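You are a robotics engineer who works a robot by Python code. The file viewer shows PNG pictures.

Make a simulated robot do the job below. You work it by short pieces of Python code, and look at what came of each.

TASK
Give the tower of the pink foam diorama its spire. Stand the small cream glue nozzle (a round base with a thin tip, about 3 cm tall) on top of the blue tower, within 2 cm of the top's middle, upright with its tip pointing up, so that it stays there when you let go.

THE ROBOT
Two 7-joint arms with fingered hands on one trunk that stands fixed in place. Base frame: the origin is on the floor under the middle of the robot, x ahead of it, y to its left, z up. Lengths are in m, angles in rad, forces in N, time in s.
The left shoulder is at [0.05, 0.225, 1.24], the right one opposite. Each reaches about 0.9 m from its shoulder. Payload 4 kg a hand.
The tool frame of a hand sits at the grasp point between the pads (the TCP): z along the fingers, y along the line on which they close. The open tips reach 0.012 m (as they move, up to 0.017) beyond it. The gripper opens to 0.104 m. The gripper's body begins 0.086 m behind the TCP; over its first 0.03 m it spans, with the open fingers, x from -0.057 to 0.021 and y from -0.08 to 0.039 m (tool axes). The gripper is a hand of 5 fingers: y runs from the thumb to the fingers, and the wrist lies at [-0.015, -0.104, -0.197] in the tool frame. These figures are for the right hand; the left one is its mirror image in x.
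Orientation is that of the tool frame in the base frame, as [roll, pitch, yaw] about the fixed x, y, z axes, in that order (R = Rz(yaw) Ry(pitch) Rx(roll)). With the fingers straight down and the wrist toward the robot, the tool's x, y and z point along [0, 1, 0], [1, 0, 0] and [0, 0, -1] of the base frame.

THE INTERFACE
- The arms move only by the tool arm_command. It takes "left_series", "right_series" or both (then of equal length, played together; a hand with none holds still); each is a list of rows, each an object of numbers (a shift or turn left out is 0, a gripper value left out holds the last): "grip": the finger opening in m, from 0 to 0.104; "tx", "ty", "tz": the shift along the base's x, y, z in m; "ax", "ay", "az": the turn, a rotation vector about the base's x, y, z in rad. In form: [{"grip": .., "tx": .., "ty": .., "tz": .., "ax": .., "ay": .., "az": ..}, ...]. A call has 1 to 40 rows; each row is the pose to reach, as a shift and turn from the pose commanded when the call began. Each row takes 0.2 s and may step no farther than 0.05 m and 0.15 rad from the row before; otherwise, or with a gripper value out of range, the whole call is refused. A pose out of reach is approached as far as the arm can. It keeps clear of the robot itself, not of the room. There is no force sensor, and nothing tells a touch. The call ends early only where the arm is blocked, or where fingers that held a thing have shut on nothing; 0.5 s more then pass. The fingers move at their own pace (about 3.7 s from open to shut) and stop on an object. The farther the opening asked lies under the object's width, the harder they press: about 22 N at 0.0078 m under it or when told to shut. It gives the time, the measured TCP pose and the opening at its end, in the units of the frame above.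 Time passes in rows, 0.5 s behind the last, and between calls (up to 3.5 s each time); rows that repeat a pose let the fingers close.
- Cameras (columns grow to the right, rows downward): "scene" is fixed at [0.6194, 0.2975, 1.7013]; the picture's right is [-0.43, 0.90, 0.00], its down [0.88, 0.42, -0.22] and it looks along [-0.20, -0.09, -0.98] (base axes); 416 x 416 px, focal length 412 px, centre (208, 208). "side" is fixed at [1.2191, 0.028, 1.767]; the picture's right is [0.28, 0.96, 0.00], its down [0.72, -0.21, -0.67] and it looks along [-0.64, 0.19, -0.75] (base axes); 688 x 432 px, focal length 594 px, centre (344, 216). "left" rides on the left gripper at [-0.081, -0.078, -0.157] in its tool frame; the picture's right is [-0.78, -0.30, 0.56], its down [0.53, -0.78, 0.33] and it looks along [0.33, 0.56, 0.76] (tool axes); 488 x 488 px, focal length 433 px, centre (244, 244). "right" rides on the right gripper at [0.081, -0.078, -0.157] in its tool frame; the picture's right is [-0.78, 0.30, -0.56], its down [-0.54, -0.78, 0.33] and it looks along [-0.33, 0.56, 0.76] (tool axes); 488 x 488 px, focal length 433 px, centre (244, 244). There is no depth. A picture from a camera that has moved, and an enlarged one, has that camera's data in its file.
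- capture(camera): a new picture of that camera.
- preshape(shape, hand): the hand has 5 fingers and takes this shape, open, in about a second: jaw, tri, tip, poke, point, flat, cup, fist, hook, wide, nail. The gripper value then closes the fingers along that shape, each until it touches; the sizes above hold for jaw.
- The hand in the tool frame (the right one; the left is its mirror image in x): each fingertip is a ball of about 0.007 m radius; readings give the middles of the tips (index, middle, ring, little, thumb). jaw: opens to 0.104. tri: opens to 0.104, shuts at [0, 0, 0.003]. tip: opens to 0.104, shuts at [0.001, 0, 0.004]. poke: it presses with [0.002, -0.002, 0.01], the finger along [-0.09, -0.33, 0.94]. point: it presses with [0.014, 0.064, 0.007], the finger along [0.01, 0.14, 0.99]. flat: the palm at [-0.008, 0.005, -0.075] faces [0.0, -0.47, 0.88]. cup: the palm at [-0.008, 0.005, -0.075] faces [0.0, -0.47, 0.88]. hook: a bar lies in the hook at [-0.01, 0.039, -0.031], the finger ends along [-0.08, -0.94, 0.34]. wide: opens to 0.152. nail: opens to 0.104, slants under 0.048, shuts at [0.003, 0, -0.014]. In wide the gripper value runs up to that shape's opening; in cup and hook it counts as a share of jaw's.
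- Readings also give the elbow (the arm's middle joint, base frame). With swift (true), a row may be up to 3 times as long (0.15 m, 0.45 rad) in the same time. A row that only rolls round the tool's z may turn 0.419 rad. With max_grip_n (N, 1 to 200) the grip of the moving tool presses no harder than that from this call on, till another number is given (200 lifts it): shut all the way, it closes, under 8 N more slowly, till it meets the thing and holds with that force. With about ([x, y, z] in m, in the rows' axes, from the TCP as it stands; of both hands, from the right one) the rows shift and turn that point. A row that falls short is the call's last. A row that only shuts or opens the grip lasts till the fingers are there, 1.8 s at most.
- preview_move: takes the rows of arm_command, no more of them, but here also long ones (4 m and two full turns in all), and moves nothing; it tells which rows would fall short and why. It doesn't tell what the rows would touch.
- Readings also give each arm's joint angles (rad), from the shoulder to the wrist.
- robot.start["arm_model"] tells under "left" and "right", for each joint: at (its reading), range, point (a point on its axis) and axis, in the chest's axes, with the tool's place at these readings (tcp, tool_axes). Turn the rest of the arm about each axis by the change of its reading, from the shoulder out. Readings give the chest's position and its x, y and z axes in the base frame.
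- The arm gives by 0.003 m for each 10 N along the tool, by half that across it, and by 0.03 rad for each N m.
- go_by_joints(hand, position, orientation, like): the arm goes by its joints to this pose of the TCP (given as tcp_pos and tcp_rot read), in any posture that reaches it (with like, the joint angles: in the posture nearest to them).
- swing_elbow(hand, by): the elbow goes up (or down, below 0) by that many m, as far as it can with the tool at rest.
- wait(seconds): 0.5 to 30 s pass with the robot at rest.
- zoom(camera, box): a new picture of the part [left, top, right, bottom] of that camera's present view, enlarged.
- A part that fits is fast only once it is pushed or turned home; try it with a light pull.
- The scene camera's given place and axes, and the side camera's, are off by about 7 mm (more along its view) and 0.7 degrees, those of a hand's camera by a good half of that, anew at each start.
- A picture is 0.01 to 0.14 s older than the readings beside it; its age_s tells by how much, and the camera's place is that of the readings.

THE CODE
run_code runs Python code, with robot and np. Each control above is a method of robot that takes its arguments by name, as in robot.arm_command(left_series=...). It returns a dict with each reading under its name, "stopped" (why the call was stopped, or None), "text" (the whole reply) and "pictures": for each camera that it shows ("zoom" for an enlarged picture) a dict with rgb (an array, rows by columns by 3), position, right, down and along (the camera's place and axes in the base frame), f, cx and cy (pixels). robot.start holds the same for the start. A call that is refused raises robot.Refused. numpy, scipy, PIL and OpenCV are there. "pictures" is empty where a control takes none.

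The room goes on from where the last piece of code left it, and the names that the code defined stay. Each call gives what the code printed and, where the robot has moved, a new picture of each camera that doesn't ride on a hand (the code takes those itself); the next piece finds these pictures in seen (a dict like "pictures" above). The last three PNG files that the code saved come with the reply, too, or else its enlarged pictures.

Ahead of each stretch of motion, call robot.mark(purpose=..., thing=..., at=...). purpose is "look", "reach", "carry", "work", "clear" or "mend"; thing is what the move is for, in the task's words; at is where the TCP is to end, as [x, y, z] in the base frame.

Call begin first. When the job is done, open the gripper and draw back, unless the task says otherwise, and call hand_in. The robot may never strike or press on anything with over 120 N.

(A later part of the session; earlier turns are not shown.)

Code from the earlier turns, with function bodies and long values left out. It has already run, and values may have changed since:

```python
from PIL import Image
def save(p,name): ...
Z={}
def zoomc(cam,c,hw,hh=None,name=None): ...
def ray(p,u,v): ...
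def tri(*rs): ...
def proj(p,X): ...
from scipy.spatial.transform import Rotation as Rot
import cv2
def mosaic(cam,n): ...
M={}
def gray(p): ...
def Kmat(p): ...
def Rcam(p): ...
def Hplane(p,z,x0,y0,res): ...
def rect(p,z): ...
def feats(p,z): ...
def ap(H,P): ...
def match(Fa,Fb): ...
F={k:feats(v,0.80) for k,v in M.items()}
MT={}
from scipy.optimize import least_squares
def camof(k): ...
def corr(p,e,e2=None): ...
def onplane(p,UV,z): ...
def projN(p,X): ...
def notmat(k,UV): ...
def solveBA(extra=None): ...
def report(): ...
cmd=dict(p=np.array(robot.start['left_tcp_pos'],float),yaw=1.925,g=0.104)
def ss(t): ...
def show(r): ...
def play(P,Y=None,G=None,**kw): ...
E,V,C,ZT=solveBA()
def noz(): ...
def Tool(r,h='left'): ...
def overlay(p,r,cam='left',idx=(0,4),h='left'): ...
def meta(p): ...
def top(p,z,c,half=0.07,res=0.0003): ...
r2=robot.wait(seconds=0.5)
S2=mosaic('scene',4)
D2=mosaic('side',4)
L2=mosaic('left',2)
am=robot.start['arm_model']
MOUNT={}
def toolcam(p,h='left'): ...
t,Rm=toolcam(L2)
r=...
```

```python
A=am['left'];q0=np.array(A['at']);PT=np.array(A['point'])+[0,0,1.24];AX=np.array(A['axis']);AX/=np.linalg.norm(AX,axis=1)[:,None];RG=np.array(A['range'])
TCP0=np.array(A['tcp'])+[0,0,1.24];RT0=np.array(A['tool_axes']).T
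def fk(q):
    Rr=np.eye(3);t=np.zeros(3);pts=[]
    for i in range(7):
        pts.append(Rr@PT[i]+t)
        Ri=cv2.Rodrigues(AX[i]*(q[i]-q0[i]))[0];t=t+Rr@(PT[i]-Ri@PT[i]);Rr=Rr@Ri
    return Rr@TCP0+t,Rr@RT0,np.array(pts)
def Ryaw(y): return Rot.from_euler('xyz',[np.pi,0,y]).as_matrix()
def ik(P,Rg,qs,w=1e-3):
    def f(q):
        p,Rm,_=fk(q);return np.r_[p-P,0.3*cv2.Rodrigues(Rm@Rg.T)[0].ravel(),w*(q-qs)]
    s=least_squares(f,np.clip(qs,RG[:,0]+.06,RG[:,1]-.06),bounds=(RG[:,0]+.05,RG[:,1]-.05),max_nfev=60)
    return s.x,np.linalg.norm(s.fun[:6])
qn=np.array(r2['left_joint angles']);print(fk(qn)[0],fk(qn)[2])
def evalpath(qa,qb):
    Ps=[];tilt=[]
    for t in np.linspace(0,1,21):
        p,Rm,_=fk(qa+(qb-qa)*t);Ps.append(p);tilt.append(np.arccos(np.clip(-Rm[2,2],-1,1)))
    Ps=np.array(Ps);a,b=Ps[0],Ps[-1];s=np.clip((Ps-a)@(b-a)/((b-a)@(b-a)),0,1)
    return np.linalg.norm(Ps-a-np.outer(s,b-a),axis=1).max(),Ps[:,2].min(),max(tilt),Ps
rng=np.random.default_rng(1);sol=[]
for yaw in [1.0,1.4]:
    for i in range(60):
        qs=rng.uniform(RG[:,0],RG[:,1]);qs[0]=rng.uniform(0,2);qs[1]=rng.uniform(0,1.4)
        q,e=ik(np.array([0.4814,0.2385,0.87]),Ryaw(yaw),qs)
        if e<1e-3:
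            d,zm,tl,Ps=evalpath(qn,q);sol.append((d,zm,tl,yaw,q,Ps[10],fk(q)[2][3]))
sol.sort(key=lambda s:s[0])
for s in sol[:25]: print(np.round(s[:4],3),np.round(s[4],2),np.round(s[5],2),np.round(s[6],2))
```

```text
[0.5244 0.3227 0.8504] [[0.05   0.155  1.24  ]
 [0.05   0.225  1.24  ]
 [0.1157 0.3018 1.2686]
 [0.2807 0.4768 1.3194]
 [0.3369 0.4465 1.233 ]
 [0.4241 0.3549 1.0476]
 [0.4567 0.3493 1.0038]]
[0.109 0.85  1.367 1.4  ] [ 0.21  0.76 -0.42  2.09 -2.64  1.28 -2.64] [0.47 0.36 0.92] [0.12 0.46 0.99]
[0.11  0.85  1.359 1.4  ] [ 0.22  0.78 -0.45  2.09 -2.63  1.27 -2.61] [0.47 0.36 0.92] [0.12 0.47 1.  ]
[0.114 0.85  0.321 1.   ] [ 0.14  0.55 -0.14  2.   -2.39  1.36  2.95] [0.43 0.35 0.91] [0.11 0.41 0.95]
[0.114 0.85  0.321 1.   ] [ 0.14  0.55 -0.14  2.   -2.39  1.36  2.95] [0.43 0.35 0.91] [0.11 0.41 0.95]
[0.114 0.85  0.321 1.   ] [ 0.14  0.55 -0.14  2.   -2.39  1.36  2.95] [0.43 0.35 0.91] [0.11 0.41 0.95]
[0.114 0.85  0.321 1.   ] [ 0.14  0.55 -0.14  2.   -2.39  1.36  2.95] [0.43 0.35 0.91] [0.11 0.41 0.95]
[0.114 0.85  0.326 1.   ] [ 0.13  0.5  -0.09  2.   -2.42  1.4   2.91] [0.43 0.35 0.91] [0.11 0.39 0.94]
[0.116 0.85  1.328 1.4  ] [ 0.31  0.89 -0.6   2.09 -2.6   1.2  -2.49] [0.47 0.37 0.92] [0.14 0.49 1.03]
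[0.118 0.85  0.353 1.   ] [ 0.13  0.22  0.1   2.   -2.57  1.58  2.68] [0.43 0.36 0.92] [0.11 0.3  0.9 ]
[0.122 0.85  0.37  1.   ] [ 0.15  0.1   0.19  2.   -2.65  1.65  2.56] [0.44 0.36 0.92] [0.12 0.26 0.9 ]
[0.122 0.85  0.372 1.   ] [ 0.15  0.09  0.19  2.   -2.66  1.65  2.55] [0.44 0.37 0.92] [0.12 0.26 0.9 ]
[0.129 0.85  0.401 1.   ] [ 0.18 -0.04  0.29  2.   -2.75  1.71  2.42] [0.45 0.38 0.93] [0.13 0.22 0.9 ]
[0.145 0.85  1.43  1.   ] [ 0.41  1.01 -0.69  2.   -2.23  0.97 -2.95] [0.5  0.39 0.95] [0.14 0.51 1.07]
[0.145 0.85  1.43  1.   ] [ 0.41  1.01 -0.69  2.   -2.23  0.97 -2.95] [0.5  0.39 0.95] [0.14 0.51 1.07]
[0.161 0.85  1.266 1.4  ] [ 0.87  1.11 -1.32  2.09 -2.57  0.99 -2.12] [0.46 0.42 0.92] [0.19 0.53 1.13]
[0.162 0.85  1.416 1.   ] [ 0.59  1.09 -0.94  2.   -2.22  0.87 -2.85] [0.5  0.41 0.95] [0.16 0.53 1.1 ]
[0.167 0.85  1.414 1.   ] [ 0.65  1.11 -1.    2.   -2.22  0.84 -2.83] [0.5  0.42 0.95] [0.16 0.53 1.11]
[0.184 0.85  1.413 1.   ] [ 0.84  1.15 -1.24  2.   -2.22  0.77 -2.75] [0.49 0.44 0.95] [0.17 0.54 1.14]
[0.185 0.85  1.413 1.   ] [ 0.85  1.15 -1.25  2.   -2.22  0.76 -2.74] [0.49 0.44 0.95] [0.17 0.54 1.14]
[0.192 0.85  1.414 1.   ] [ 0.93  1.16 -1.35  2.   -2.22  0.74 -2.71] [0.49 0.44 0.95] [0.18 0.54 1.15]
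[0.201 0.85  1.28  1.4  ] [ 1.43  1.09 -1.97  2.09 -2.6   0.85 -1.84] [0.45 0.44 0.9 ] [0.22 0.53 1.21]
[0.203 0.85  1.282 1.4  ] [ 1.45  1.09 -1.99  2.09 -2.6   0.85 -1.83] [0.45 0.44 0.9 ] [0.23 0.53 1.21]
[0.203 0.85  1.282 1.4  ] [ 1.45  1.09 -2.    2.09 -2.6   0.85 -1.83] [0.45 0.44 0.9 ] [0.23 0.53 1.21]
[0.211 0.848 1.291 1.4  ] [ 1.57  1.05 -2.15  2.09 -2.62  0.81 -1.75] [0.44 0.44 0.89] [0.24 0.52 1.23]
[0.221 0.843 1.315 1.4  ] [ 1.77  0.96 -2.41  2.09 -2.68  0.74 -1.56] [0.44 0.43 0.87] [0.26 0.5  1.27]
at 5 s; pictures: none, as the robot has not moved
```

```python
def marg(q): return np.min(np.minimum(q-RG[:,0],RG[:,1]-q))
def family(P,yaw,seed,j2s):
    out=[];q=np.array(seed,float)
    for j2 in j2s:
        def f(x):
            p,Rm,_=fk(x);return np.r_[p-P,0.3*cv2.Rodrigues(Rm@Ryaw(yaw).T)[0].ravel(),0.3*(x[1]-j2)]
        s=least_squares(f,q,max_nfev=60)
        if s.cost<1e-8: q=s.x;out.append(q.copy())
    return out
for name,seed in [('norm',[0.2,0.2,0,2.09,0.5,-1.5,0.2]),('flip',[0.13,0.22,0.1,2,-2.57,1.58,2.68])]:
  for yaw in [0.5,0.8,1.1,1.4]:
    for q in family(np.array([0.4814,0.2385,0.86]),yaw,seed,[0.2,0.5,0.8,1.0]):
        d,zm,tl,Ps=evalpath(qn,q);print(name,yaw,np.round(q,2),'m%.2f dev%.3f z%.3f tilt%.2f'%(marg(q),d,zm,tl),np.round(Ps[10],2))
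    for q in family(np.array([0.702,0.133,0.90]),yaw,seed,[0.0,0.3,0.5]):
        print('    tower',np.round(q,2),'m%.2f'%marg(q),np.round(fk(q)[2][3],2))
```

```text
norm 0.5 [ 0.24  0.2   0.16  1.82  0.78 -1.77 -0.97] m0.24 dev0.322 z0.814 tilt0.52 [0.42 0.62 0.9 ]
norm 0.5 [ 0.23  0.5  -0.08  1.82  1.03 -1.52 -0.78] m0.49 dev0.289 z0.818 tilt0.44 [0.43 0.59 0.89]
norm 0.5 [ 0.32  0.8  -0.4   1.82  1.24 -1.22 -0.64] m0.69 dev0.267 z0.825 tilt0.38 [0.44 0.57 0.89]
norm 0.5 [ 0.53  1.   -0.77  1.82  1.39 -0.98 -0.56] m0.69 dev0.263 z0.829 tilt0.35 [0.44 0.56 0.89]
    tower [ 0.91 -0.    0.03  0.89  0.54 -1.48 -1.05] m0.40 [0.34 0.23 1.04]
    tower [ 1.02  0.3  -0.71  0.89  1.2  -1.22 -0.83] m0.70 [0.35 0.32 1.08]
norm 0.8 [ 0.16  0.2   0.14  1.93  0.67 -1.64 -0.7 ] m0.37 dev0.292 z0.818 tilt0.47 [0.43 0.59 0.9 ]
norm 0.8 [ 0.15  0.5  -0.08  1.93  0.86 -1.41 -0.47] m0.59 dev0.262 z0.823 tilt0.39 [0.44 0.57 0.89]
norm 0.8 [ 0.24  0.8  -0.37  1.93  1.01 -1.15 -0.27] m0.59 dev0.241 z0.831 tilt0.33 [0.45 0.55 0.89]
norm 0.8 [ 0.43  1.   -0.7   1.93  1.1  -0.94 -0.13] m0.59 dev0.238 z0.836 tilt0.29 [0.45 0.54 0.89]
    tower [ 0.81 -0.   -0.03  1.07  0.45 -1.4  -0.71] m0.40 [0.32 0.22 1.01]
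    tower [ 0.91  0.3  -0.61  1.07  0.93 -1.18 -0.44] m0.70 [0.33 0.32 1.05]
    tower [ 1.25  0.5  -1.4   1.07  1.49 -0.82 -0.28] m0.90 [0.35 0.38 1.14]
norm 1.1 [ 0.1   0.2   0.09  2.01  0.5  -1.53 -0.39] m0.48 dev0.268 z0.821 tilt0.42 [0.44 0.57 0.89]
norm 1.1 [ 0.1   0.5  -0.12  2.01  0.65 -1.36 -0.12] m0.50 dev0.243 z0.826 tilt0.35 [0.44 0.55 0.88]
norm 1.1 [ 0.2   0.8  -0.4   2.01  0.75 -1.15  0.14] m0.50 dev0.226 z0.834 tilt0.30 [0.45 0.53 0.88]
norm 1.1 [ 0.4   1.   -0.72  2.01  0.8  -0.97  0.34] m0.50 dev0.225 z0.839 tilt0.26 [0.45 0.53 0.89]
    tower [ 0.75  0.   -0.1   1.2   0.3  -1.33 -0.36] m0.40 [0.3  0.22 1.  ]
    tower [ 0.86  0.3  -0.61  1.2   0.69 -1.17 -0.04] m0.70 [0.32 0.32 1.03]
    tower [ 1.15  0.5  -1.24  1.2   1.05 -0.9   0.22] m0.90 [0.34 0.38 1.12]
norm 1.4 [ 0.06  0.2   0.01  2.07  0.28 -1.48 -0.06] m0.44 dev0.254 z0.821 tilt0.40 [0.44 0.56 0.88]
norm 1.4 [ 0.09  0.5  -0.19  2.07  0.41 -1.38  0.24] m0.44 dev0.235 z0.827 tilt0.34 [0.44 0.54 0.88]
norm 1.4 [ 0.22  0.8  -0.49  2.07  0.5  -1.23  0.55] m0.44 dev0.224 z0.834 tilt0.29 [0.45 0.53 0.88]
norm 1.4 [ 0.48  1.   -0.85  2.07  0.55 -1.09  0.8 ] m0.44 dev0.229 z0.839 tilt0.26 [0.45 0.53 0.89]
    tower [ 0.72 -0.   -0.18  1.26  0.12 -1.32  0.02] m0.40 [0.29 0.22 0.99]
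    tower [ 0.86  0.3  -0.68  1.26  0.48 -1.22  0.37] m0.70 [0.32 0.32 1.03]
    tower [ 1.23  0.5  -1.42  1.26  0.87 -0.95  0.74] m0.90 [0.35 0.38 1.14]
flip 0.5 [ 0.24  0.2   0.16  1.82 -2.36  1.77  2.17] m0.24 dev0.134 z0.849 tilt0.36 [0.45 0.39 0.93]
flip 0.5 [ 0.23  0.5  -0.09  1.82 -2.11  1.52  2.37] m0.49 dev0.123 z0.850 tilt0.32 [0.45 0.38 0.93]
flip 0.5 [ 0.32  0.8  -0.4   1.82 -1.9   1.22  2.51] m0.50 dev0.122 z0.850 tilt0.27 [0.46 0.39 0.92]
flip 0.5 [ 0.53  1.   -0.77  1.82 -1.75  0.98  2.58] m0.42 dev0.137 z0.850 tilt0.24 [0.46 0.41 0.92]
    tower [ 0.91 -0.    0.03  0.89 -2.6   1.48  2.09] m0.27 [0.34 0.23 1.04]
    tower [ 1.02  0.3  -0.71  0.89 -1.94  1.22  2.31] m0.69 [0.35 0.32 1.08]
flip 0.8 [ 0.16  0.2   0.14  1.93 -2.47  1.64  2.44] m0.37 dev0.123 z0.849 tilt0.36 [0.44 0.37 0.92]
flip 0.8 [ 0.15  0.5  -0.08  1.93 -2.28  1.41  2.67] m0.33 dev0.116 z0.850 tilt0.32 [0.44 0.37 0.92]
flip 0.8 [ 0.24  0.8  -0.37  1.93 -2.13  1.15  2.87] m0.13 dev0.114 z0.850 tilt0.28 [0.44 0.37 0.91]
flip 0.8 [ 0.43  1.   -0.7   1.93 -2.04  0.94  3.01] m-0.01 dev0.122 z0.850 tilt0.25 [0.45 0.39 0.91]
    tower [ 0.81  0.   -0.03  1.07 -2.69  1.4   2.43] m0.17 [0.32 0.22 1.01]
    tower [ 0.91  0.3  -0.61  1.07 -2.22  1.18  2.7 ] m0.30 [0.33 0.32 1.05]
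    tower [ 1.25  0.5  -1.4   1.07 -1.66  0.82  2.86] m0.14 [0.35 0.38 1.14]
flip 1.1 [ 0.1   0.2   0.09  2.01 -2.65  1.53  2.75] m0.22 dev0.117 z0.843 tilt0.35 [0.43 0.36 0.91]
flip 1.1 [ 0.1   0.5  -0.12  2.01 -2.5   1.36  3.02] m-0.02 dev0.115 z0.843 tilt0.32 [0.42 0.35 0.9 ]
flip 1.1 [ 0.2   0.8  -0.4   2.01 -2.39  1.15  3.28] m-0.28 dev0.116 z0.845 tilt0.30 [0.43 0.36 0.9 ]
flip 1.1 [ 0.4   1.   -0.72  2.01 -2.35  0.97  3.48] m-0.48 dev0.122 z0.846 tilt0.28 [0.43 0.38 0.9 ]
    tower [ 0.75 -0.   -0.1   1.2  -2.84  1.33  2.78] m0.02 [0.3  0.22 1.  ]
    tower [ 0.86  0.3  -0.61  1.2  -2.46  1.17  3.1 ] m-0.10 [0.32 0.32 1.03]
    tower [ 1.15  0.5  -1.24  1.2  -2.09  0.9   3.36] m-0.36 [0.34 0.38 1.12]
flip 1.4 [ 0.06  0.2   0.01  2.07 -2.86  1.48  3.08] m-0.08 dev0.116 z0.832 tilt0.33 [0.41 0.35 0.89]
flip 1.4 [ 0.09  0.5  -0.19  2.07 -2.73  1.38  3.38] m-0.38 dev0.122 z0.830 tilt0.32 [0.4  0.34 0.88]
flip 1.4 [ 0.22  0.8  -0.49  2.07 -2.64  1.23  3.69] m-0.69 dev0.131 z0.831 tilt0.33 [0.4  0.35 0.88]
flip 1.4 [ 0.48  1.   -0.85  2.07 -2.6   1.09  3.95] m-0.94 dev0.140 z0.831 tilt0.36 [0.4  0.37 0.89]
    tower [ 0.72  0.   -0.18  1.26 -3.02  1.32  3.16] m-0.16 [0.29 0.22 0.99]
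    tower [ 0.85  0.3  -0.68  1.26 -2.66  1.22  3.51] m-0.51 [0.32 0.32 1.03]
    tower [ 1.23  0.5  -1.42  1.26 -2.27  0.95  3.88] m-0.88 [0.35 0.38 1.14]
at 5 s; pictures: none, as the robot has not moved
```

```python
def noz3():
    cs=corr(Z['sc_n3'],E['scene']);ci=corr(Z['si_n3'],E['side'])
    t=tri(ray(cs,901.7-688,189),ray(ci,354.5,160.5));b=tri(ray(cs,901.5-688,207),ray(ci,354.3,244.5))
    print('tip',t,'\nrim',b);return t[0],b[0]
NT,NB=noz3()
YAW=0.6;tgt=np.array([NT[0],NT[1],0.845])
qg=family(tgt,YAW,[0.23,0.5,-0.09,1.82,-2.11,1.52,2.37],[0.55])[0]
d,zm,tl,Ps=evalpath(qn,qg);print(qg,d,zm,tl);print(Ps[::2])
assert zm>0.84 and d<0.15
robot.mark(purpose='reach',thing='small cream glue nozzle',at=[float(NT[0]),float(NT[1]),0.808])
r3=robot.go_by_joints(hand='left',position=[float(v) for v in tgt],orientation=[float(np.pi),0.0,YAW],like=[float(v) for v in qg]);show(r3)
cmd.update(p=tgt.copy(),yaw=YAW)
```

```text
tip (array([0.4812, 0.2386, 0.8119]), [np.float64(4.3579918053251195e-05), np.float64(4.357991805314992e-05)]) 
rim (array([0.4812, 0.2386, 0.7858]), [np.float64(6.33352746810496e-05), np.float64(6.333527468106292e-05)])
[ 0.1889  0.55   -0.1373  1.8331 -2.1334  1.3998  2.4716] 0.11866433699530192 0.8389484916504059 0.30111673901224095
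[[0.5244 0.3227 0.8504]
 [0.5297 0.3508 0.8921]
 [0.5179 0.3725 0.9206]
 [0.4958 0.3861 0.9332]
 [0.4707 0.3905 0.9302]
 [0.4486 0.3851 0.9149]
 [0.4344 0.3702 0.8921]
 [0.4308 0.3467 0.8677]
 [0.4386 0.3158 0.8481]
 [0.4565 0.2792 0.8389]
 [0.4812 0.2386 0.845 ]]
Traceback (most recent call last):
  File "code17", line 10, in <module>
    assert zm>0.84 and d<0.15
           ^^^^^^^^^^^^^^^^^^
AssertionError
at 5 s; pictures: none, as the robot has not moved
```

```python
tgt=np.array([NT[0],NT[1],0.855])
qg=family(tgt,YAW,qg,[0.6])[0]
d,zm,tl,Ps=evalpath(qn,qg);print(qg,d,zm,tl)
assert zm>0.84 and d<0.15
robot.mark(purpose='reach',thing='small cream glue nozzle',at=[float(NT[0]),float(NT[1]),0.808])
r3=robot.go_by_joints(hand='left',position=[float(v) for v in tgt],orientation=[float(np.pi),0.0,YAW],like=[float(v) for v in qg]);show(r3)
cmd.update(p=tgt.copy(),yaw=YAW)
```

```text
[ 0.2081  0.6    -0.174   1.8499 -2.0981  1.3792  2.5139] 0.11815106745425932 0.8483436834731592 0.30099646273413233
{'stopped': None, 'time': 8.9, 'left_tcp_pos': [0.4807, 0.2374, 0.8555], 'left_tcp_rot': [3.141, -0.001, 0.599], 'left_grip_width': 0.0234, 'left_shape': 'tip', 'left_fingertips': [[-0.0001, 0.0181, 0.0043], [0.0084, -0.005, -0.0466], [0.0248, -0.0065, -0.0563], [0.0372, -0.008, -0.0625], [-0.0001, -0.0202, 0.0026]], 'left_joint angles': [0.208, 0.606, -0.18, 1.85, -2.094, 1.372, 2.517], 'left_elbow': [0.1293, 0.4202, 0.9627]}
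at 9 s; pictures: scene, side
```

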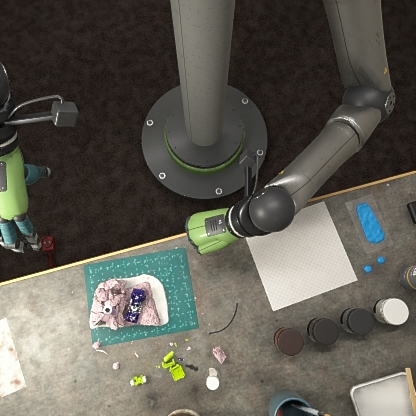

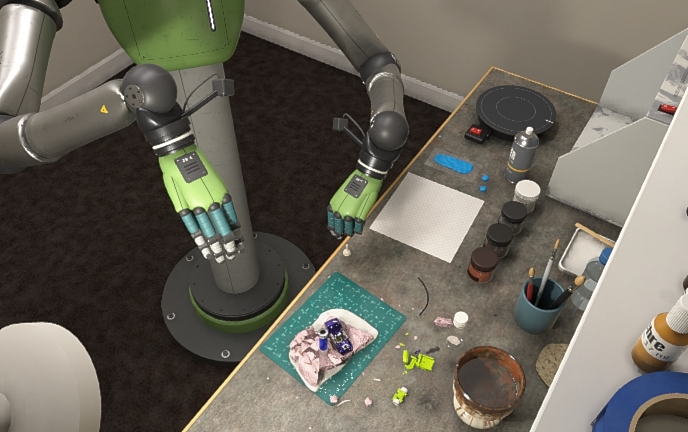

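```python
def addview(name,others):
    M[name]=mosaic('left',2);F[name]=feats(M[name],0.783)
    for k in others:
        r=match(F[k],F[name])
        if r: MT[k,name]=r;print(k,len(r[0]),r[2])
addview('left2',['scene','side','left1'])
E,V,C,ZT=solveBA();report();NT,NB=noz3()
save(M['left2'],'a.png')
Z['si_p2']=zoomc('side',(356,186),24,15);Z['sc_p2']=zoomc('scene',(215,226),16)
Image.fromarray(np.hstack([Z['si_p2']['rgb'][:416],Z['sc_p2']['rgb']])).save('b.png')
Z['si_f2']=zoomc('side',(346,233),40,25)
Image.fromarray(overlay(Z['si_f2'],r3,'side')).resize((1376,864),Image.LANCZOS).save('c.png')
```

```text
scene 123 [ 0.006  -0.0064]
side 232 [-0.0044  0.0155]
left1 14 [-0.0036 -0.0003]
scene [  7.5 -10.9   4.4   1.8   2.2  -6.5] [1.3 1.4 3.5 0.4 0.5 1.9]
side [-1.9 -3.8  4.2 -9.9 -5.5 -9.7] [2.3 2.6 3.4 0.3 1.3 1.5]
right [ 0.1 -4.8  0.5  3.7  3.2 -6.7] [2.1 1.7 2.8 2.3 2.1 2.4]
left [ 6.1 -1.2 -1.4 -2.4  2.9  2. ] [2.  1.4 2.8 1.6 1.3 1.8]
right [ 0.  -0.2  0.   0.3  0.3 -0.5]
left0 [ 0.3 -0.3 -0.4 -0.4 -0.8 -0.3]
left1 [ 0.6  1.   0.5 -1.   0.9  0.1]
left2 [-0.7 -0.7 -0.2  1.2  0.2  0.4]
table 0.7813871155792363 0.0035931782202878325 ped [ 0.2443  0.0516 -0.0074  0.1428  0.1438  0.0029] rms 0.31233643795186755
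noz tip (array([0.5233, 0.3246, 0.809 ]), [np.float64(8.078025422171048e-05), np.float64(8.078025422175595e-05)])
noz base (array([0.5234, 0.3246, 0.7828]), [np.float64(5.1881650324704454e-05), np.float64(5.188165032472294e-05)])
tower top (array([0.7053, 0.1346, 0.8766]), [np.float64(0.00015499695185884626), np.float64(0.00013370775288715315), np.float64(0.000169778556572974)])
tip (array([0.483 , 0.2407, 0.8094]), [np.float64(4.3183399595981436e-05), np.float64(4.3183399595997164e-05)]) 
rim (array([0.483 , 0.2407, 0.7831]), [np.float64(6.460553797427172e-05), np.float64(6.460553797426196e-05)])
0 [286.9834 247.2931] 30.243908068437484
4 [392.4738 146.27  ] 29.787143511160746
at 9 s; pictures: a.png, b.png, c.png
```

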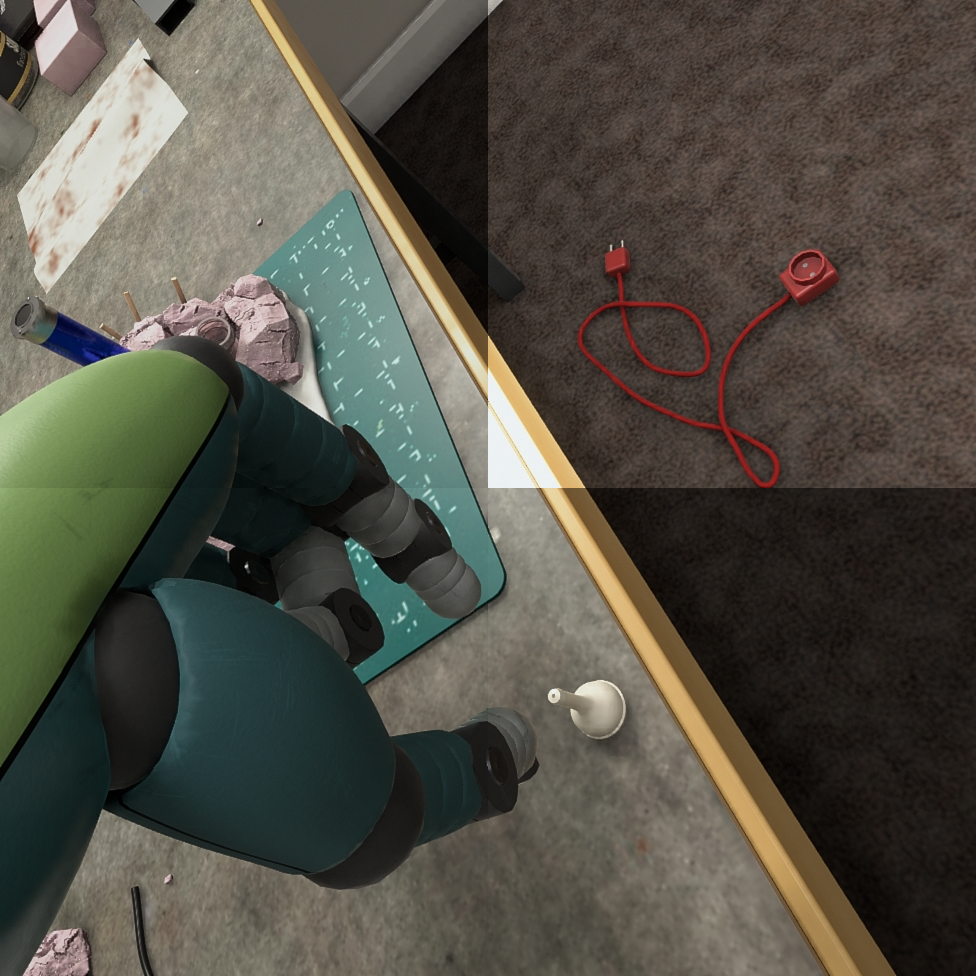

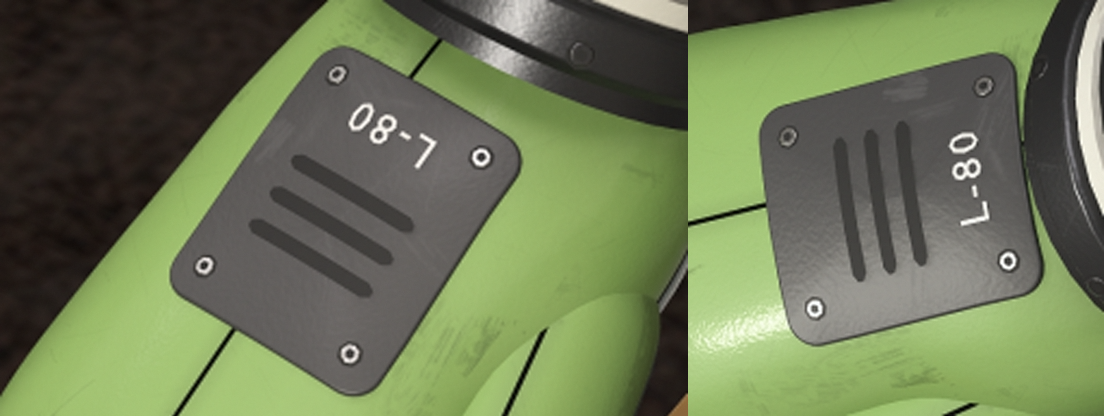

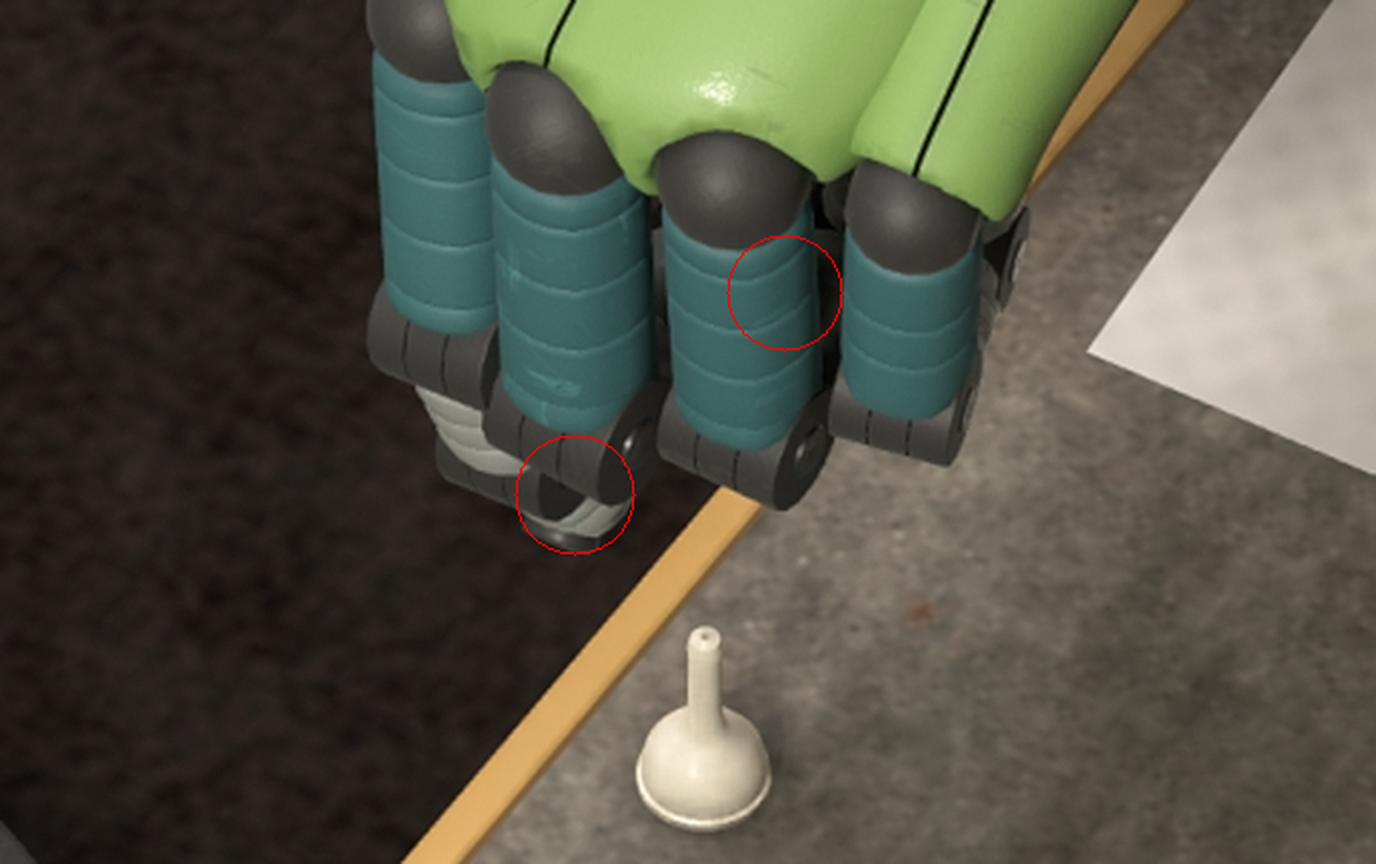

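```python
Z['l_f2']=zoomc('left',(222,280),40);Z['l_t2']=zoomc('left',(270,360),50);Z['l_tw2']=zoomc('left',(30,160),30)
def up(p,name,s=2): Image.fromarray(np.asarray(p['rgb']).astype(np.uint8)).resize((p['rgb'].shape[1]*s,p['rgb'].shape[0]*s),Image.LANCZOS).save(name)
up(Z['l_f2'],'a.png');up(Z['l_t2'],'b.png');save(Z['l_tw2'],'c.png')
MP=np.array([-0.0808,-0.078,-0.1572]);MR=Rcam(dict(right=[-0.7767,-0.296,0.556],down=[0.5348,-0.7764,0.3334],along=[0.333,0.5563,0.7613])).T
def toolof(view):  # tool frame tied to the solved camera pose
    p=corr(M[view],V[view]);Rm=Rcam(p).T@MR.T;return p['position']-Rm@MP,Rm
def totool(view,r):
    t,Rm=toolof(view);return Rm.T@(r[0]-t),Rm.T@r[1]
s1=corr(Z['si_f1'],E['side']);s2=corr(Z['si_f2'],E['side']);l1=corr(Z['l_f1'],E['left'],V['left1'])
print('nail',tri(totool('left1',ray(s1,656/2,730/2)),totool('left2',ray(s2,568/2,539/2))))
print('DIP pin',tri(totool('left1',ray(s1,593/2,680/2)),totool('left1',ray(l1,341/2,42/2))))
print('PIP pin',tri(totool('left1',ray(s1,585/2,590/2)),totool('left1',ray(C['left1'],366,455))))
for v,r in [('left0',robot.start),('left1',r2),('left2',r3)]: print(v,toolof(v)[0],r['left_tcp_pos'],fk(np.array(r['left_joint angles']))[0])
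t,Rm=toolof('left2');print('noz in tool',Rm.T@(NT-t),Rm.T@(NB-t),proj(C['left2'],NT),proj(C['left2'],NB))
```

```text
nail (array([0.0015, 0.0201, 0.0091]), [np.float64(0.00010882199431210178), np.float64(0.00010882199431197837)])
DIP pin (array([-0.0079,  0.0264, -0.0095]), [np.float64(2.7377699634145454e-05), np.float64(2.7377699634153104e-05)])
PIP pin (array([-0.0111,  0.0328, -0.0343]), [np.float64(0.00014449733897483079), np.float64(0.0001444973389748368)])
left0 [0.4308 0.4722 1.1074] [0.4318, 0.4736, 1.108] [0.431  0.4719 1.1076]
left1 [0.5233 0.3222 0.8504] [0.5228, 0.3216, 0.8505] [0.5244 0.3227 0.8504]
left2 [0.4801 0.2369 0.8549] [0.4807, 0.2374, 0.8555] [0.481  0.2383 0.8545]
noz in tool [ 0.0045 -0.0015  0.0456] [ 0.0045 -0.0015  0.0718] [553.5114 695.5055] [599.2694 709.1138]
at 9 s; pictures: a.png, b.png, c.png
```

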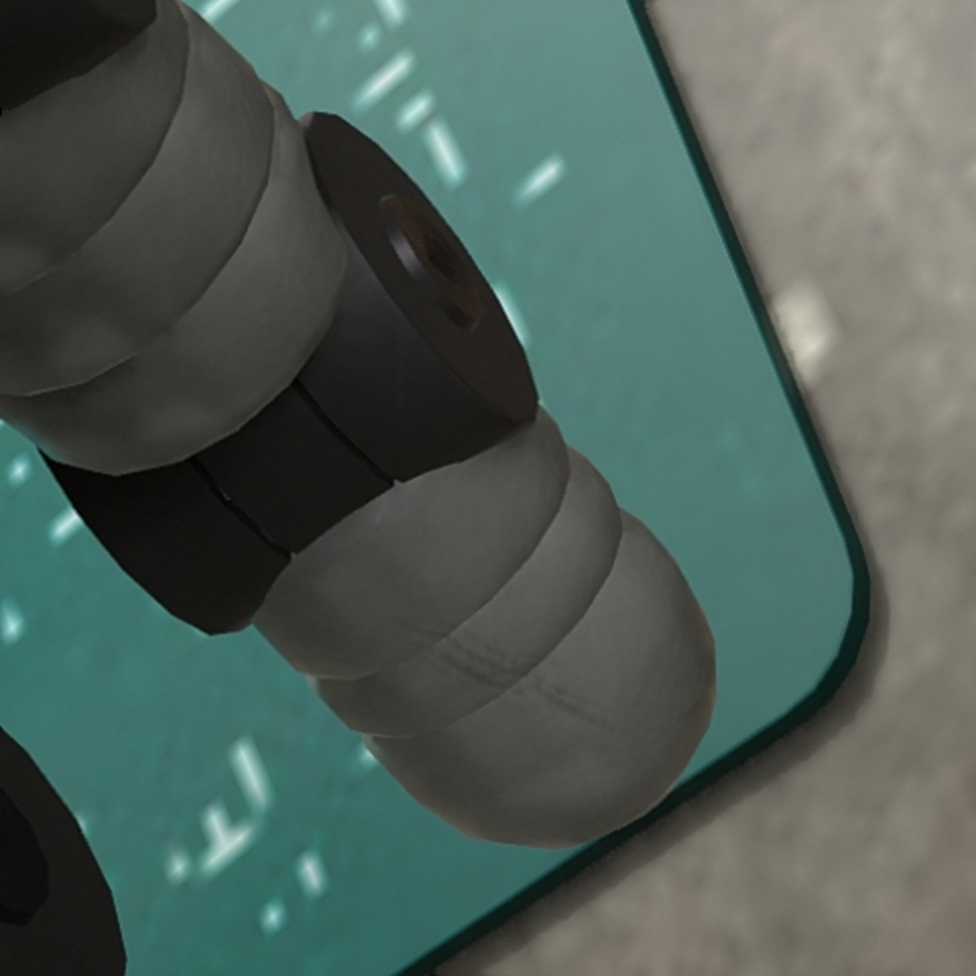

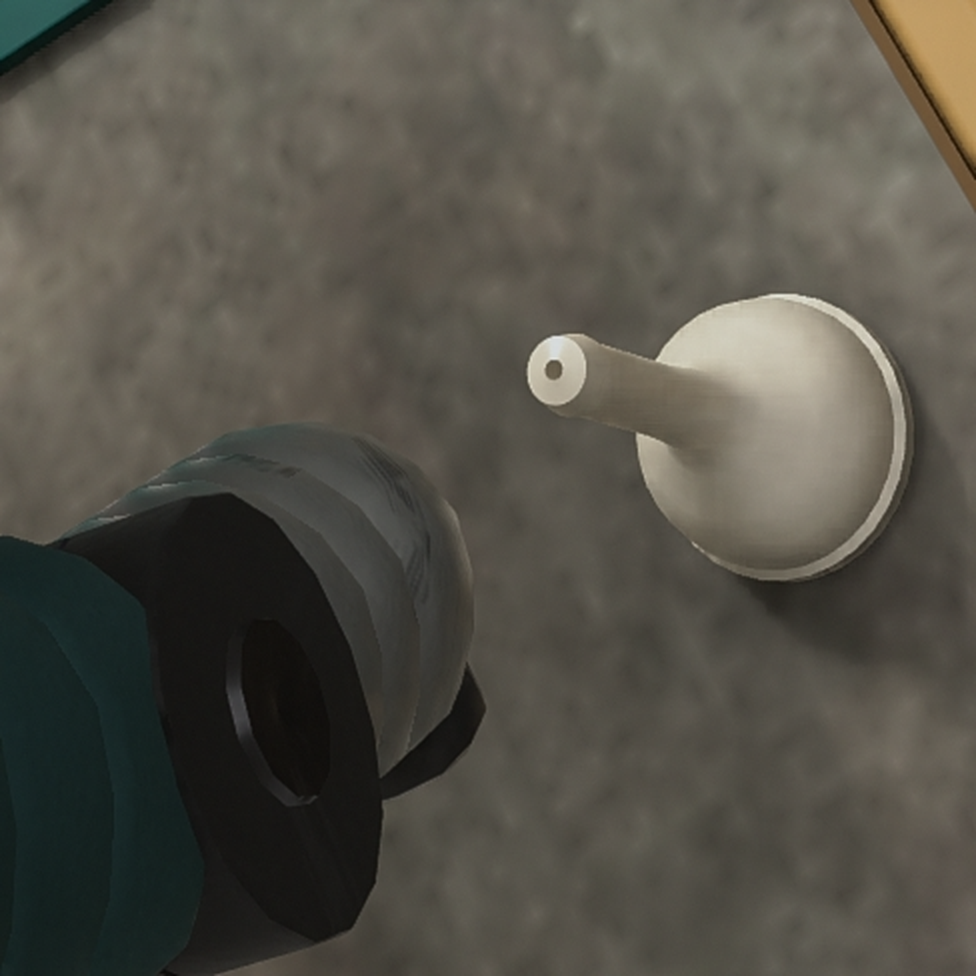

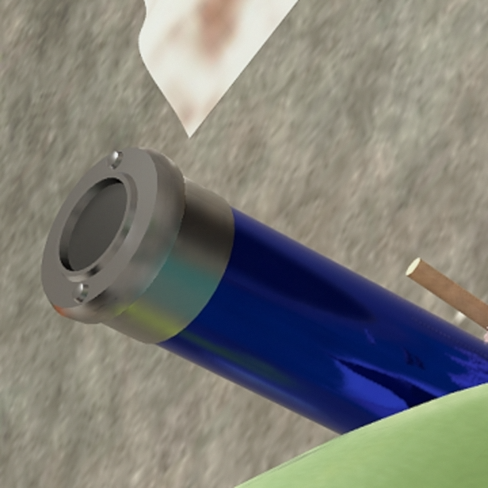

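```python
ri=totool('left2',ray(corr(Z['l_f2'],E['left'],V['left2']),270,334));rt=totool('left2',ray(corr(Z['l_t2'],E['left'],V['left2']),147.5,301.5))
for z in [0,0.002,0.003,0.004,0.005,0.006,0.008]:
    a=ri[0]+ri[1]*(z-ri[0][2])/ri[1][2];b=rt[0]+rt[1]*(z-rt[0][2])/rt[1][2]
    print(a,b,'to nail %.4f'%np.linalg.norm(a-[0.0015,0.0201,0.0091]))
# nozzle profile from the side picture
ci=corr(Z['si_n3'],E['side'])
for h in [0,0.002,0.006,0.010,0.012,0.016,0.02,0.024,0.028]: print(h,proj(ci,[NT[0],NT[1],ZT+h]))
print('mm/px',1000*((NT-ci['position'])@ci['along'])/ci['f'])
c2=corr(Z['l_tw2'],E['left'],V['left2']);print(proj(c2,[0.7053,0.1346,0.8766]))
```

```text
[-0.0017  0.0148  0.    ] [-0.0011 -0.0226  0.    ] to nail 0.0110
[-0.0006  0.0161  0.002 ] [ 0.     -0.0218  0.002 ] to nail 0.0084
[-0.0001  0.0167  0.003 ] [ 0.0006 -0.0215  0.003 ] to nail 0.0072
[0.0005 0.0173 0.004 ] [ 0.0011 -0.0211  0.004 ] to nail 0.0059
[0.001  0.0179 0.005 ] [ 0.0017 -0.0207  0.005 ] to nail 0.0047
[0.0016 0.0185 0.006 ] [ 0.0022 -0.0204  0.006 ] to nail 0.0035
[0.0027 0.0197 0.008 ] [ 0.0033 -0.0196  0.008 ] to nail 0.0017
0 [353.845  250.0557]
0.002 [353.9066 243.7578]
0.006 [354.0304 231.1162]
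0.01 [354.1547 218.413 ]
0.012 [354.2171 212.0381]
0.016 [354.3424 199.2417]
0.02 [354.4683 186.3825]
0.024 [354.5948 173.4601]
0.028 [354.7219 160.4741]
mm/px 0.1913840784009101
[ 92.3542 223.8696]
at 9 s; pictures: none, as the robot has not moved
```

```python
PINCH=np.array([-0.0002,-0.002,0.003])
t,Rm=toolof('left2')
d=np.array([NT[0],NT[1],ZT+0.0205])-(t+Rm@PINCH);print(d)
n=7;u=np.arange(1,n+1)/n;a=cmd['p'].copy()
P=[a+np.r_[d[:2]*ss(min(1,x*1.7)),d[2]*ss(x)] for x in u]
robot.mark(purpose='reach',thing='small cream glue nozzle',at=[float(v) for v in P[-1]])
r4=play(P,None,[0.014]*n)
```

```text
[ 0.0042  0.0022 -0.05  ]
{'stopped': None, 'time': 10.8, 'left_tcp_pos': [0.4851, 0.2402, 0.8056], 'left_tcp_rot': [3.139, -0.001, 0.599], 'left_grip_width': 0.015, 'left_shape': 'tip', 'left_fingertips': [[-0.0004, 0.0127, 0.0034], [0.0084, -0.005, -0.0466], [0.0252, -0.0073, -0.0547], [0.0358, -0.0086, -0.0623], [0.0, -0.0148, 0.0026]], 'left_joint angles': [0.173, 0.574, -0.206, 1.745, -2.117, 1.276, 2.421], 'left_elbow': [0.1212, 0.4119, 0.9512], "left joints allow a turn about the tool's z of": [6.109, -0.698]}
at 11 s; pictures: scene, side
```

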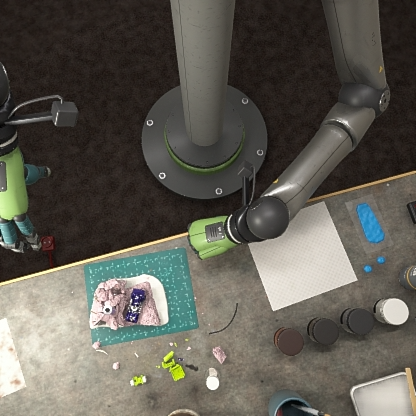

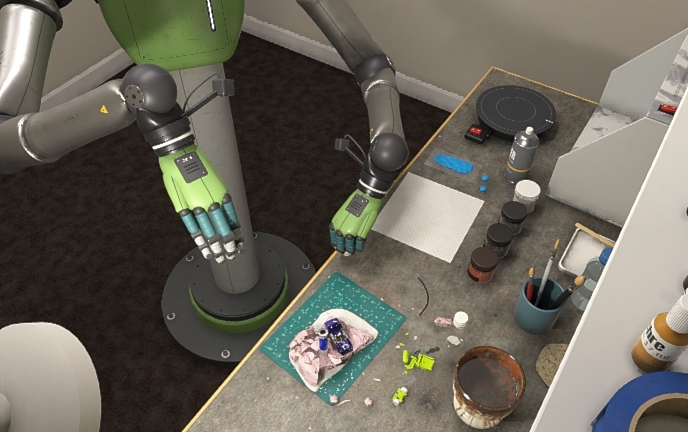

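```python
addview('left3',['scene','side','left2'])
E,V,C,ZT=solveBA();NT,NB=noz3()
t,Rm=toolof('left3');print('noz in tool',Rm.T@(NT-t),Rm.T@(NB-t))
Z['l_g3']=zoomc('left',(240,335),60);q=corr(Z['l_g3'],E['left'],V['left3']);print(2*proj(q,NT),2*proj(q,NB),2*proj(q,[NT[0],NT[1],ZT+0.0205]))
up(Z['l_g3'],'a.png');save(zoomc('side',(346,243),40,25),'b.png')
s1=corr(Z['si_f1'],E['side']);s2=corr(Z['si_f2'],E['side'])
print('nail',tri(totool('left1',ray(s1,656/2,730/2)),totool('left2',ray(s2,568/2,539/2))))
```

```text
scene 93 [ 0.0061 -0.0045]
side 208 [-0.0044  0.017 ]
left2 937 [-0.0001  0.0018]
scene [  7.  -10.4   4.2   1.8   2.3  -5.8] [1.1 1.2 3.5 0.4 0.4 1.8]
side [-2.5 -3.1  3.4 -9.9 -5.  -9.1] [2.1 2.5 3.2 0.3 1.2 1.3]
right [ 0.4 -4.7  1.   3.3  3.4 -6.1] [2.1 1.6 2.8 2.2 2.1 2.3]
left [ 6.1 -1.7 -1.3 -2.   3.7  2.5] [2.  1.3 2.7 1.4 1.2 1.7]
right [ 0.  -0.2  0.   0.3  0.3 -0.5]
left0 [ 0.4 -0.2 -0.1 -0.5 -1.3 -0.2]
left1 [ 0.7  1.2  1.  -1.1  0.4  0.2]
left2 [-0.8 -0.3  0.3  1.  -0.2  0.5]
left3 [-0.1 -0.6 -1.3  0.4  1.5 -0.3]
table 0.780782594374067 0.003532431243998085 ped [ 0.2445  0.0505 -0.0082  0.1429  0.1428  0.0021] rms 0.3274119671236257
tip (array([0.4835, 0.2405, 0.8088]), [np.float64(4.3020777692238425e-05), np.float64(4.302077769240643e-05)]) 
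rim (array([0.4835, 0.2405, 0.7825]), [np.float64(6.486261602102449e-05), np.float64(6.486261602095934e-05)])
noz in tool [ 0.0006 -0.0003 -0.0035] [ 0.0006 -0.0003  0.0227]
[381.37   414.4757] [640.5    497.4581] [460.8615 439.8355]
nail (array([0.0013, 0.0206, 0.0093]), [np.float64(9.373556900822786e-05), np.float64(9.373556900816616e-05)])
at 11 s; pictures: a.png, b.png
```

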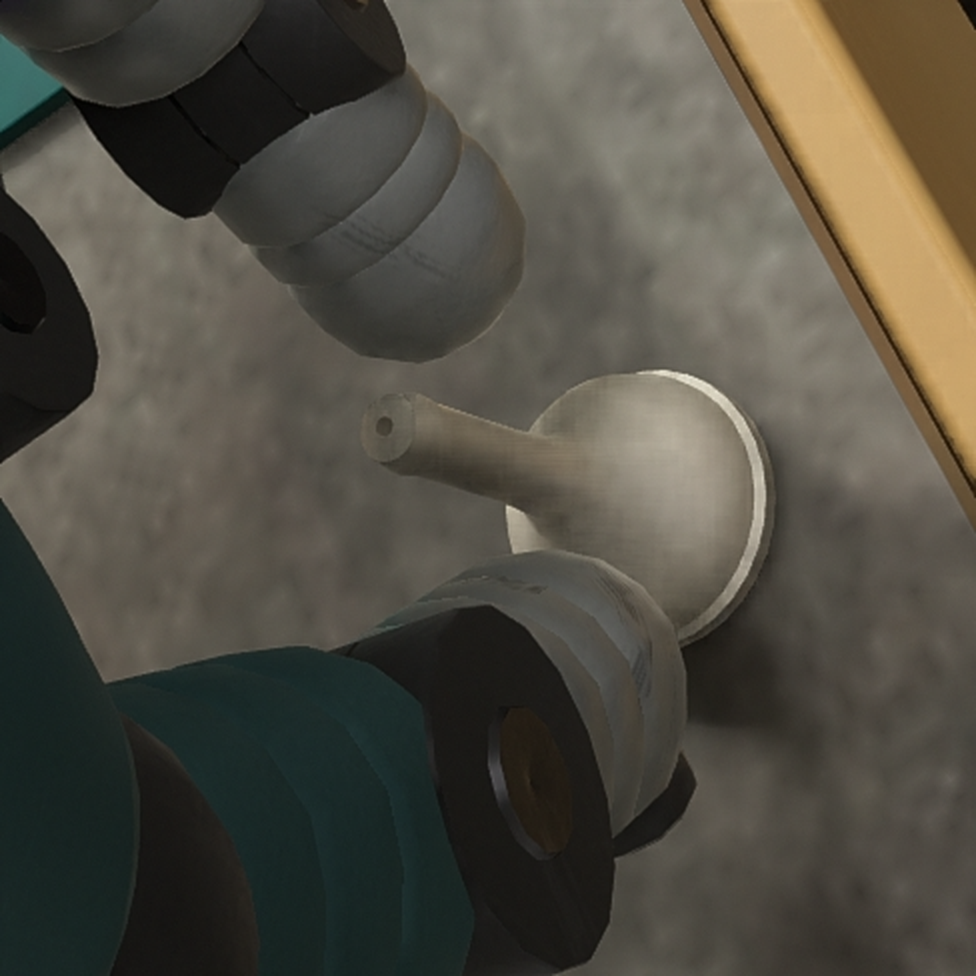

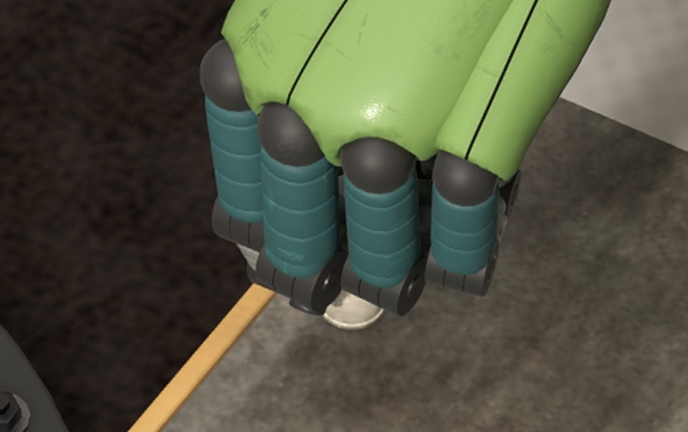

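```python
print(meta(Z['l_g3']),meta(M['left3']))
TIES=[[('sc_n3','scene',None,901.7-688,189),('si_n3','side',None,354.5,160.5),('l_t2','left','left2',277,185),('l_g3','left','left3',192.2,213)],
[('sc_n3','scene',None,901.5-688,207),('si_n3','side',None,354.3,244.5),('l_t2','left','left2',387,218.5)],
[('sc_t','scene',None,590-416,198),('si_t','side',None,309,159),('r_t','right','right',302,241.5),('l_tw2','left','left2',115,159)],
[('sc_t','scene',None,651-416,217.5),('si_t','side',None,376.5,135),('r_t','right','right',226.5,173),('l_tw2','left','left2',81,291)]]
def like(z,view):
    q=dict(view);q.update(f=z['f'],cx=z['cx'],cy=z['cy'],rgb=z['rgb']);return q
def extra(E,V,C,z):
    out=[]
    for T_ in TIES:
        rs=[ray(like(Z[k],C[v or c]),u,w) for k,c,v,u,w in T_];x,_=tri(*rs)
        for o_,d_ in rs: out+=[np.cross(x-o_,d_)/0.0002]*15
    return out
E,V,C,ZT=solveBA(extra);NT,NB=noz3()
for T_ in TIES: print(tri(*[ray(like(Z[k],C[v or c]),u,w) for k,c,v,u,w in T_]))
for (a,b),r in MT.items():
    ok=notmat(a,r[0]);e=(onplane(C[a],r[0][ok],ZT)-onplane(C[b],r[1][ok],ZT))[:,:2]*1000;print(a,b,ok.sum(),np.median(e,0),np.std(e,0))
t,Rm=toolof('left3');print('noz in tool',Rm.T@(NT-t),Rm.T@(NB-t))
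q=like(Z['l_g3'],C['left3']);print(2*proj(q,NT),2*proj(q,NB))
s1=corr(Z['si_f1'],E['side']);s2=corr(Z['si_f2'],E['side'])
print('nail',tri(totool('left1',ray(s1,656/2,730/2)),totool('left2',ray(s2,568/2,539/2))))
ri=totool('left3',ray(q,201.5,120));rt=totool('left3',ray(q,269,349))
for z in [0.002,0.003,0.004]:
    print(ri[0]+ri[1]*(z-ri[0][2])/ri[1][2],rt[0]+rt[1]*(z-rt[0][2])/rt[1][2])
```

```text
{'position': array([0.373 , 0.2592, 0.9611]), 'right': array([-0.807 , -0.1932, -0.558 ]), 'down': array([ 0.0051,  0.9427, -0.3336]), 'along': array([ 0.5905, -0.272 , -0.7598]), 'f': 1759.7, 'cx': 260.3, 'cy': -126.1, 'age_s': 0.051} {'position': array([0.373 , 0.2592, 0.9611]), 'right': array([-0.807 , -0.1932, -0.558 ]), 'down': array([ 0.0051,  0.9427, -0.3336]), 'along': array([ 0.5905, -0.272 , -0.7598]), 'f': 865.4, 'cx': 488.0, 'cy': 488.0, 'age_s': 0.051}
scene [  7.1 -10.4   4.2   1.7   2.4  -6.2] [1.1 1.2 3.5 0.4 0.4 1.7]
side [ -2.3  -3.    3.3 -10.   -5.1  -9.5] [2.  2.5 3.2 0.2 1.1 1.3]
right [ 0.6 -4.6  1.2  3.6  2.9 -6.3] [2.1 1.6 2.7 2.1 2.  2.3]
left [ 6.1 -1.7 -1.  -2.1  3.5  2. ] [2.  1.3 2.7 1.4 1.2 1.6]
right [ 0.  -0.2  0.   0.3  0.3 -0.5]
left0 [ 0.3 -0.2 -0.3 -0.5 -1.2  0.1]
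left1 [ 0.7  1.3  0.8 -1.2  0.5  0.4]
left2 [-0.8 -0.1  0.1  1.   0.   0.3]
left3 [-0.1 -0.9 -0.6  0.5  1.  -0.6]
table 0.7806241532837345 0.003522505942092115 ped [ 0.2445  0.05   -0.0078  0.1429  0.1423  0.0024] rms 0.3183142943734192
tip (array([0.4836, 0.2406, 0.8086]), [np.float64(4.080269022611539e-05), np.float64(4.080269022590713e-05)]) 
rim (array([0.4835, 0.2406, 0.7824]), [np.float64(6.711380822955916e-05), np.float64(6.711380822960014e-05)])
(array([0.4835, 0.2406, 0.8085]), [np.float64(4.69235143378339e-05), np.float64(5.324423441798796e-05), np.float64(4.412174151205266e-05), np.float64(6.440119121903213e-05)])
(array([0.4836, 0.2406, 0.7825]), [np.float64(9.877323870697352e-05), np.float64(5.2843629466416805e-05), np.float64(5.606195506479423e-05)])
(array([0.7068, 0.1272, 0.8758]), [np.float64(2.454145749512887e-05), np.float64(1.7035535750779303e-05), np.float64(2.1763923746031593e-05), np.float64(7.299509075188745e-06)])
(array([0.7048, 0.1414, 0.8752]), [np.float64(1.7628826238711768e-05), np.float64(9.340576614068958e-05), np.float64(5.415290453051785e-05), np.float64(0.0001125941486025131)])
scene side 1580 [ 0.0008 -0.0031] [0.1247 0.1238]
scene right 541 [ 0.0105 -0.0038] [0.1188 0.109 ]
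scene left0 869 [ 0.0144 -0.004 ] [0.1124 0.1234]
side right 264 [-0.0132  0.0034] [0.1074 0.1063]
side left0 644 [ 0.0113 -0.016 ] [0.1254 0.1291]
scene left1 328 [0.0097 0.0048] [0.1308 0.1289]
side left1 464 [0.0123 0.0103] [0.096  0.1142]
left0 left1 132 [-0.0027 -0.0039] [0.1468 0.1783]
scene left2 47 [-0.0294  0.0288] [0.1467 0.1152]
side left2 214 [-0.005  -0.0044] [0.1211 0.1173]
left1 left2 12 [0.1459 0.0836] [0.1919 0.1286]
numpy/_core/fromnumeric.py:3860: RuntimeWarning: Mean of empty slice.
  return _methods._mean(a, axis=axis, dtype=dtype,
numpy/_core/_methods.py:136: RuntimeWarning: invalid value encountered in divide
  ret = um.true_divide(
numpy/_core/_methods.py:222: RuntimeWarning: Degrees of freedom <= 0 for slice
  ret = _var(a, axis=axis, dtype=dtype, out=out, ddof=ddof,
numpy/_core/_methods.py:180: RuntimeWarning: invalid value encountered in divide
  arrmean = um.true_divide(arrmean, div, out=arrmean,
numpy/_core/_methods.py:211: RuntimeWarning: invalid value encountered in divide
  ret = um.true_divide(
scene left3 0 [nan nan] [nan nan]
side left3 193 [ 0.0346 -0.0449] [0.1233 0.1329]
left2 left3 886 [0.0088 0.0035] [0.2034 0.1692]
noz in tool [ 0.0005 -0.001  -0.0038] [ 0.0005 -0.001   0.0225]
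[382.0776 424.4213] [642.337  507.0513]
nail (array([0.0014, 0.0207, 0.0096]), [np.float64(0.00011911477621212154), np.float64(0.00011911477621219962)])
[-0.001   0.0112  0.002 ] [-0.0001 -0.0162  0.002 ]
[-0.0004  0.0118  0.003 ] [ 0.0004 -0.0158  0.003 ]
[0.0001 0.0124 0.004 ] [ 0.001  -0.0154  0.004 ]
at 11 s; pictures: none, as the robot has not moved
```

```python
g=cmd['p']+[0.0006,0,0]
robot.mark(purpose='reach',thing='small cream glue nozzle',at=[float(v) for v in g])
r5=play([g,g],None,[0.014,0.0],max_grip_n=4)
print(r5['text'])
```

```text
{'stopped': None, 'time': 12.3, 'left_tcp_pos': [0.4858, 0.2399, 0.8047], 'left_tcp_rot': [3.139, -0.001, 0.599], 'left_grip_width': 0.0, 'left_shape': 'tip', 'left_fingertips': [[-0.0014, 0.0068, 0.0047], [0.0087, -0.0034, -0.05], [0.025, -0.0067, -0.058], [0.0356, -0.0078, -0.064], [0.0004, -0.0086, 0.0031]], 'left_joint angles': [0.175, 0.574, -0.206, 1.742, -2.115, 1.274, 2.419], 'left_elbow': [0.123, 0.4098, 0.9512], "left joints allow a turn about the tool's z of": [6.109, -0.698]}
time: 12.3
left_tcp_pos: [0.4858, 0.2399, 0.8047]
left_tcp_rot: [3.139, -0.001, 0.599]
left_grip_width: 0.0
left_shape: tip
left_fingertips: [[-0.0014, 0.0068, 0.0047], [0.0087, -0.0034, -0.05], [0.025, -0.0067, -0.058], [0.0356, -0.0078, -0.064], [0.0004, -0.0086, 0.0031]]
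left_joint angles: [0.175, 0.574, -0.206, 1.742, -2.115, 1.274, 2.419]
left_elbow: [0.123, 0.4098, 0.9512]
right_tcp_pos: [0.5934, -0.0015, 1.0694]
right_tcp_rot: [-3.139, 0.0, 1.926]
right_grip_width: 0.104
right_shape: jaw
right_fingertips: [[0.0056, 0.0576, 0.0036], [-0.0105, 0.0586, 0.004], [-0.028, 0.0593, 0.0001], [-0.0418, 0.0566, -0.0196], [-0.0005, -0.0592, 0.0022]]
right_joint angles: [1.155, 0.293, -0.941, 1.679, 0.73, -1.59, 0.679]
right_elbow: [0.3656, -0.3112, 1.114]
left joints allow a turn about the tool's z of: [6.109, -0.698]
chest position: [-0.0003, 0.0001, 1.2413]
chest axes: [[1.0, 0.0, 0.0], [0.0, 1.0, 0.0], [0.0, 0.0, 1.0]]
at 12 s; pictures: scene, side
```

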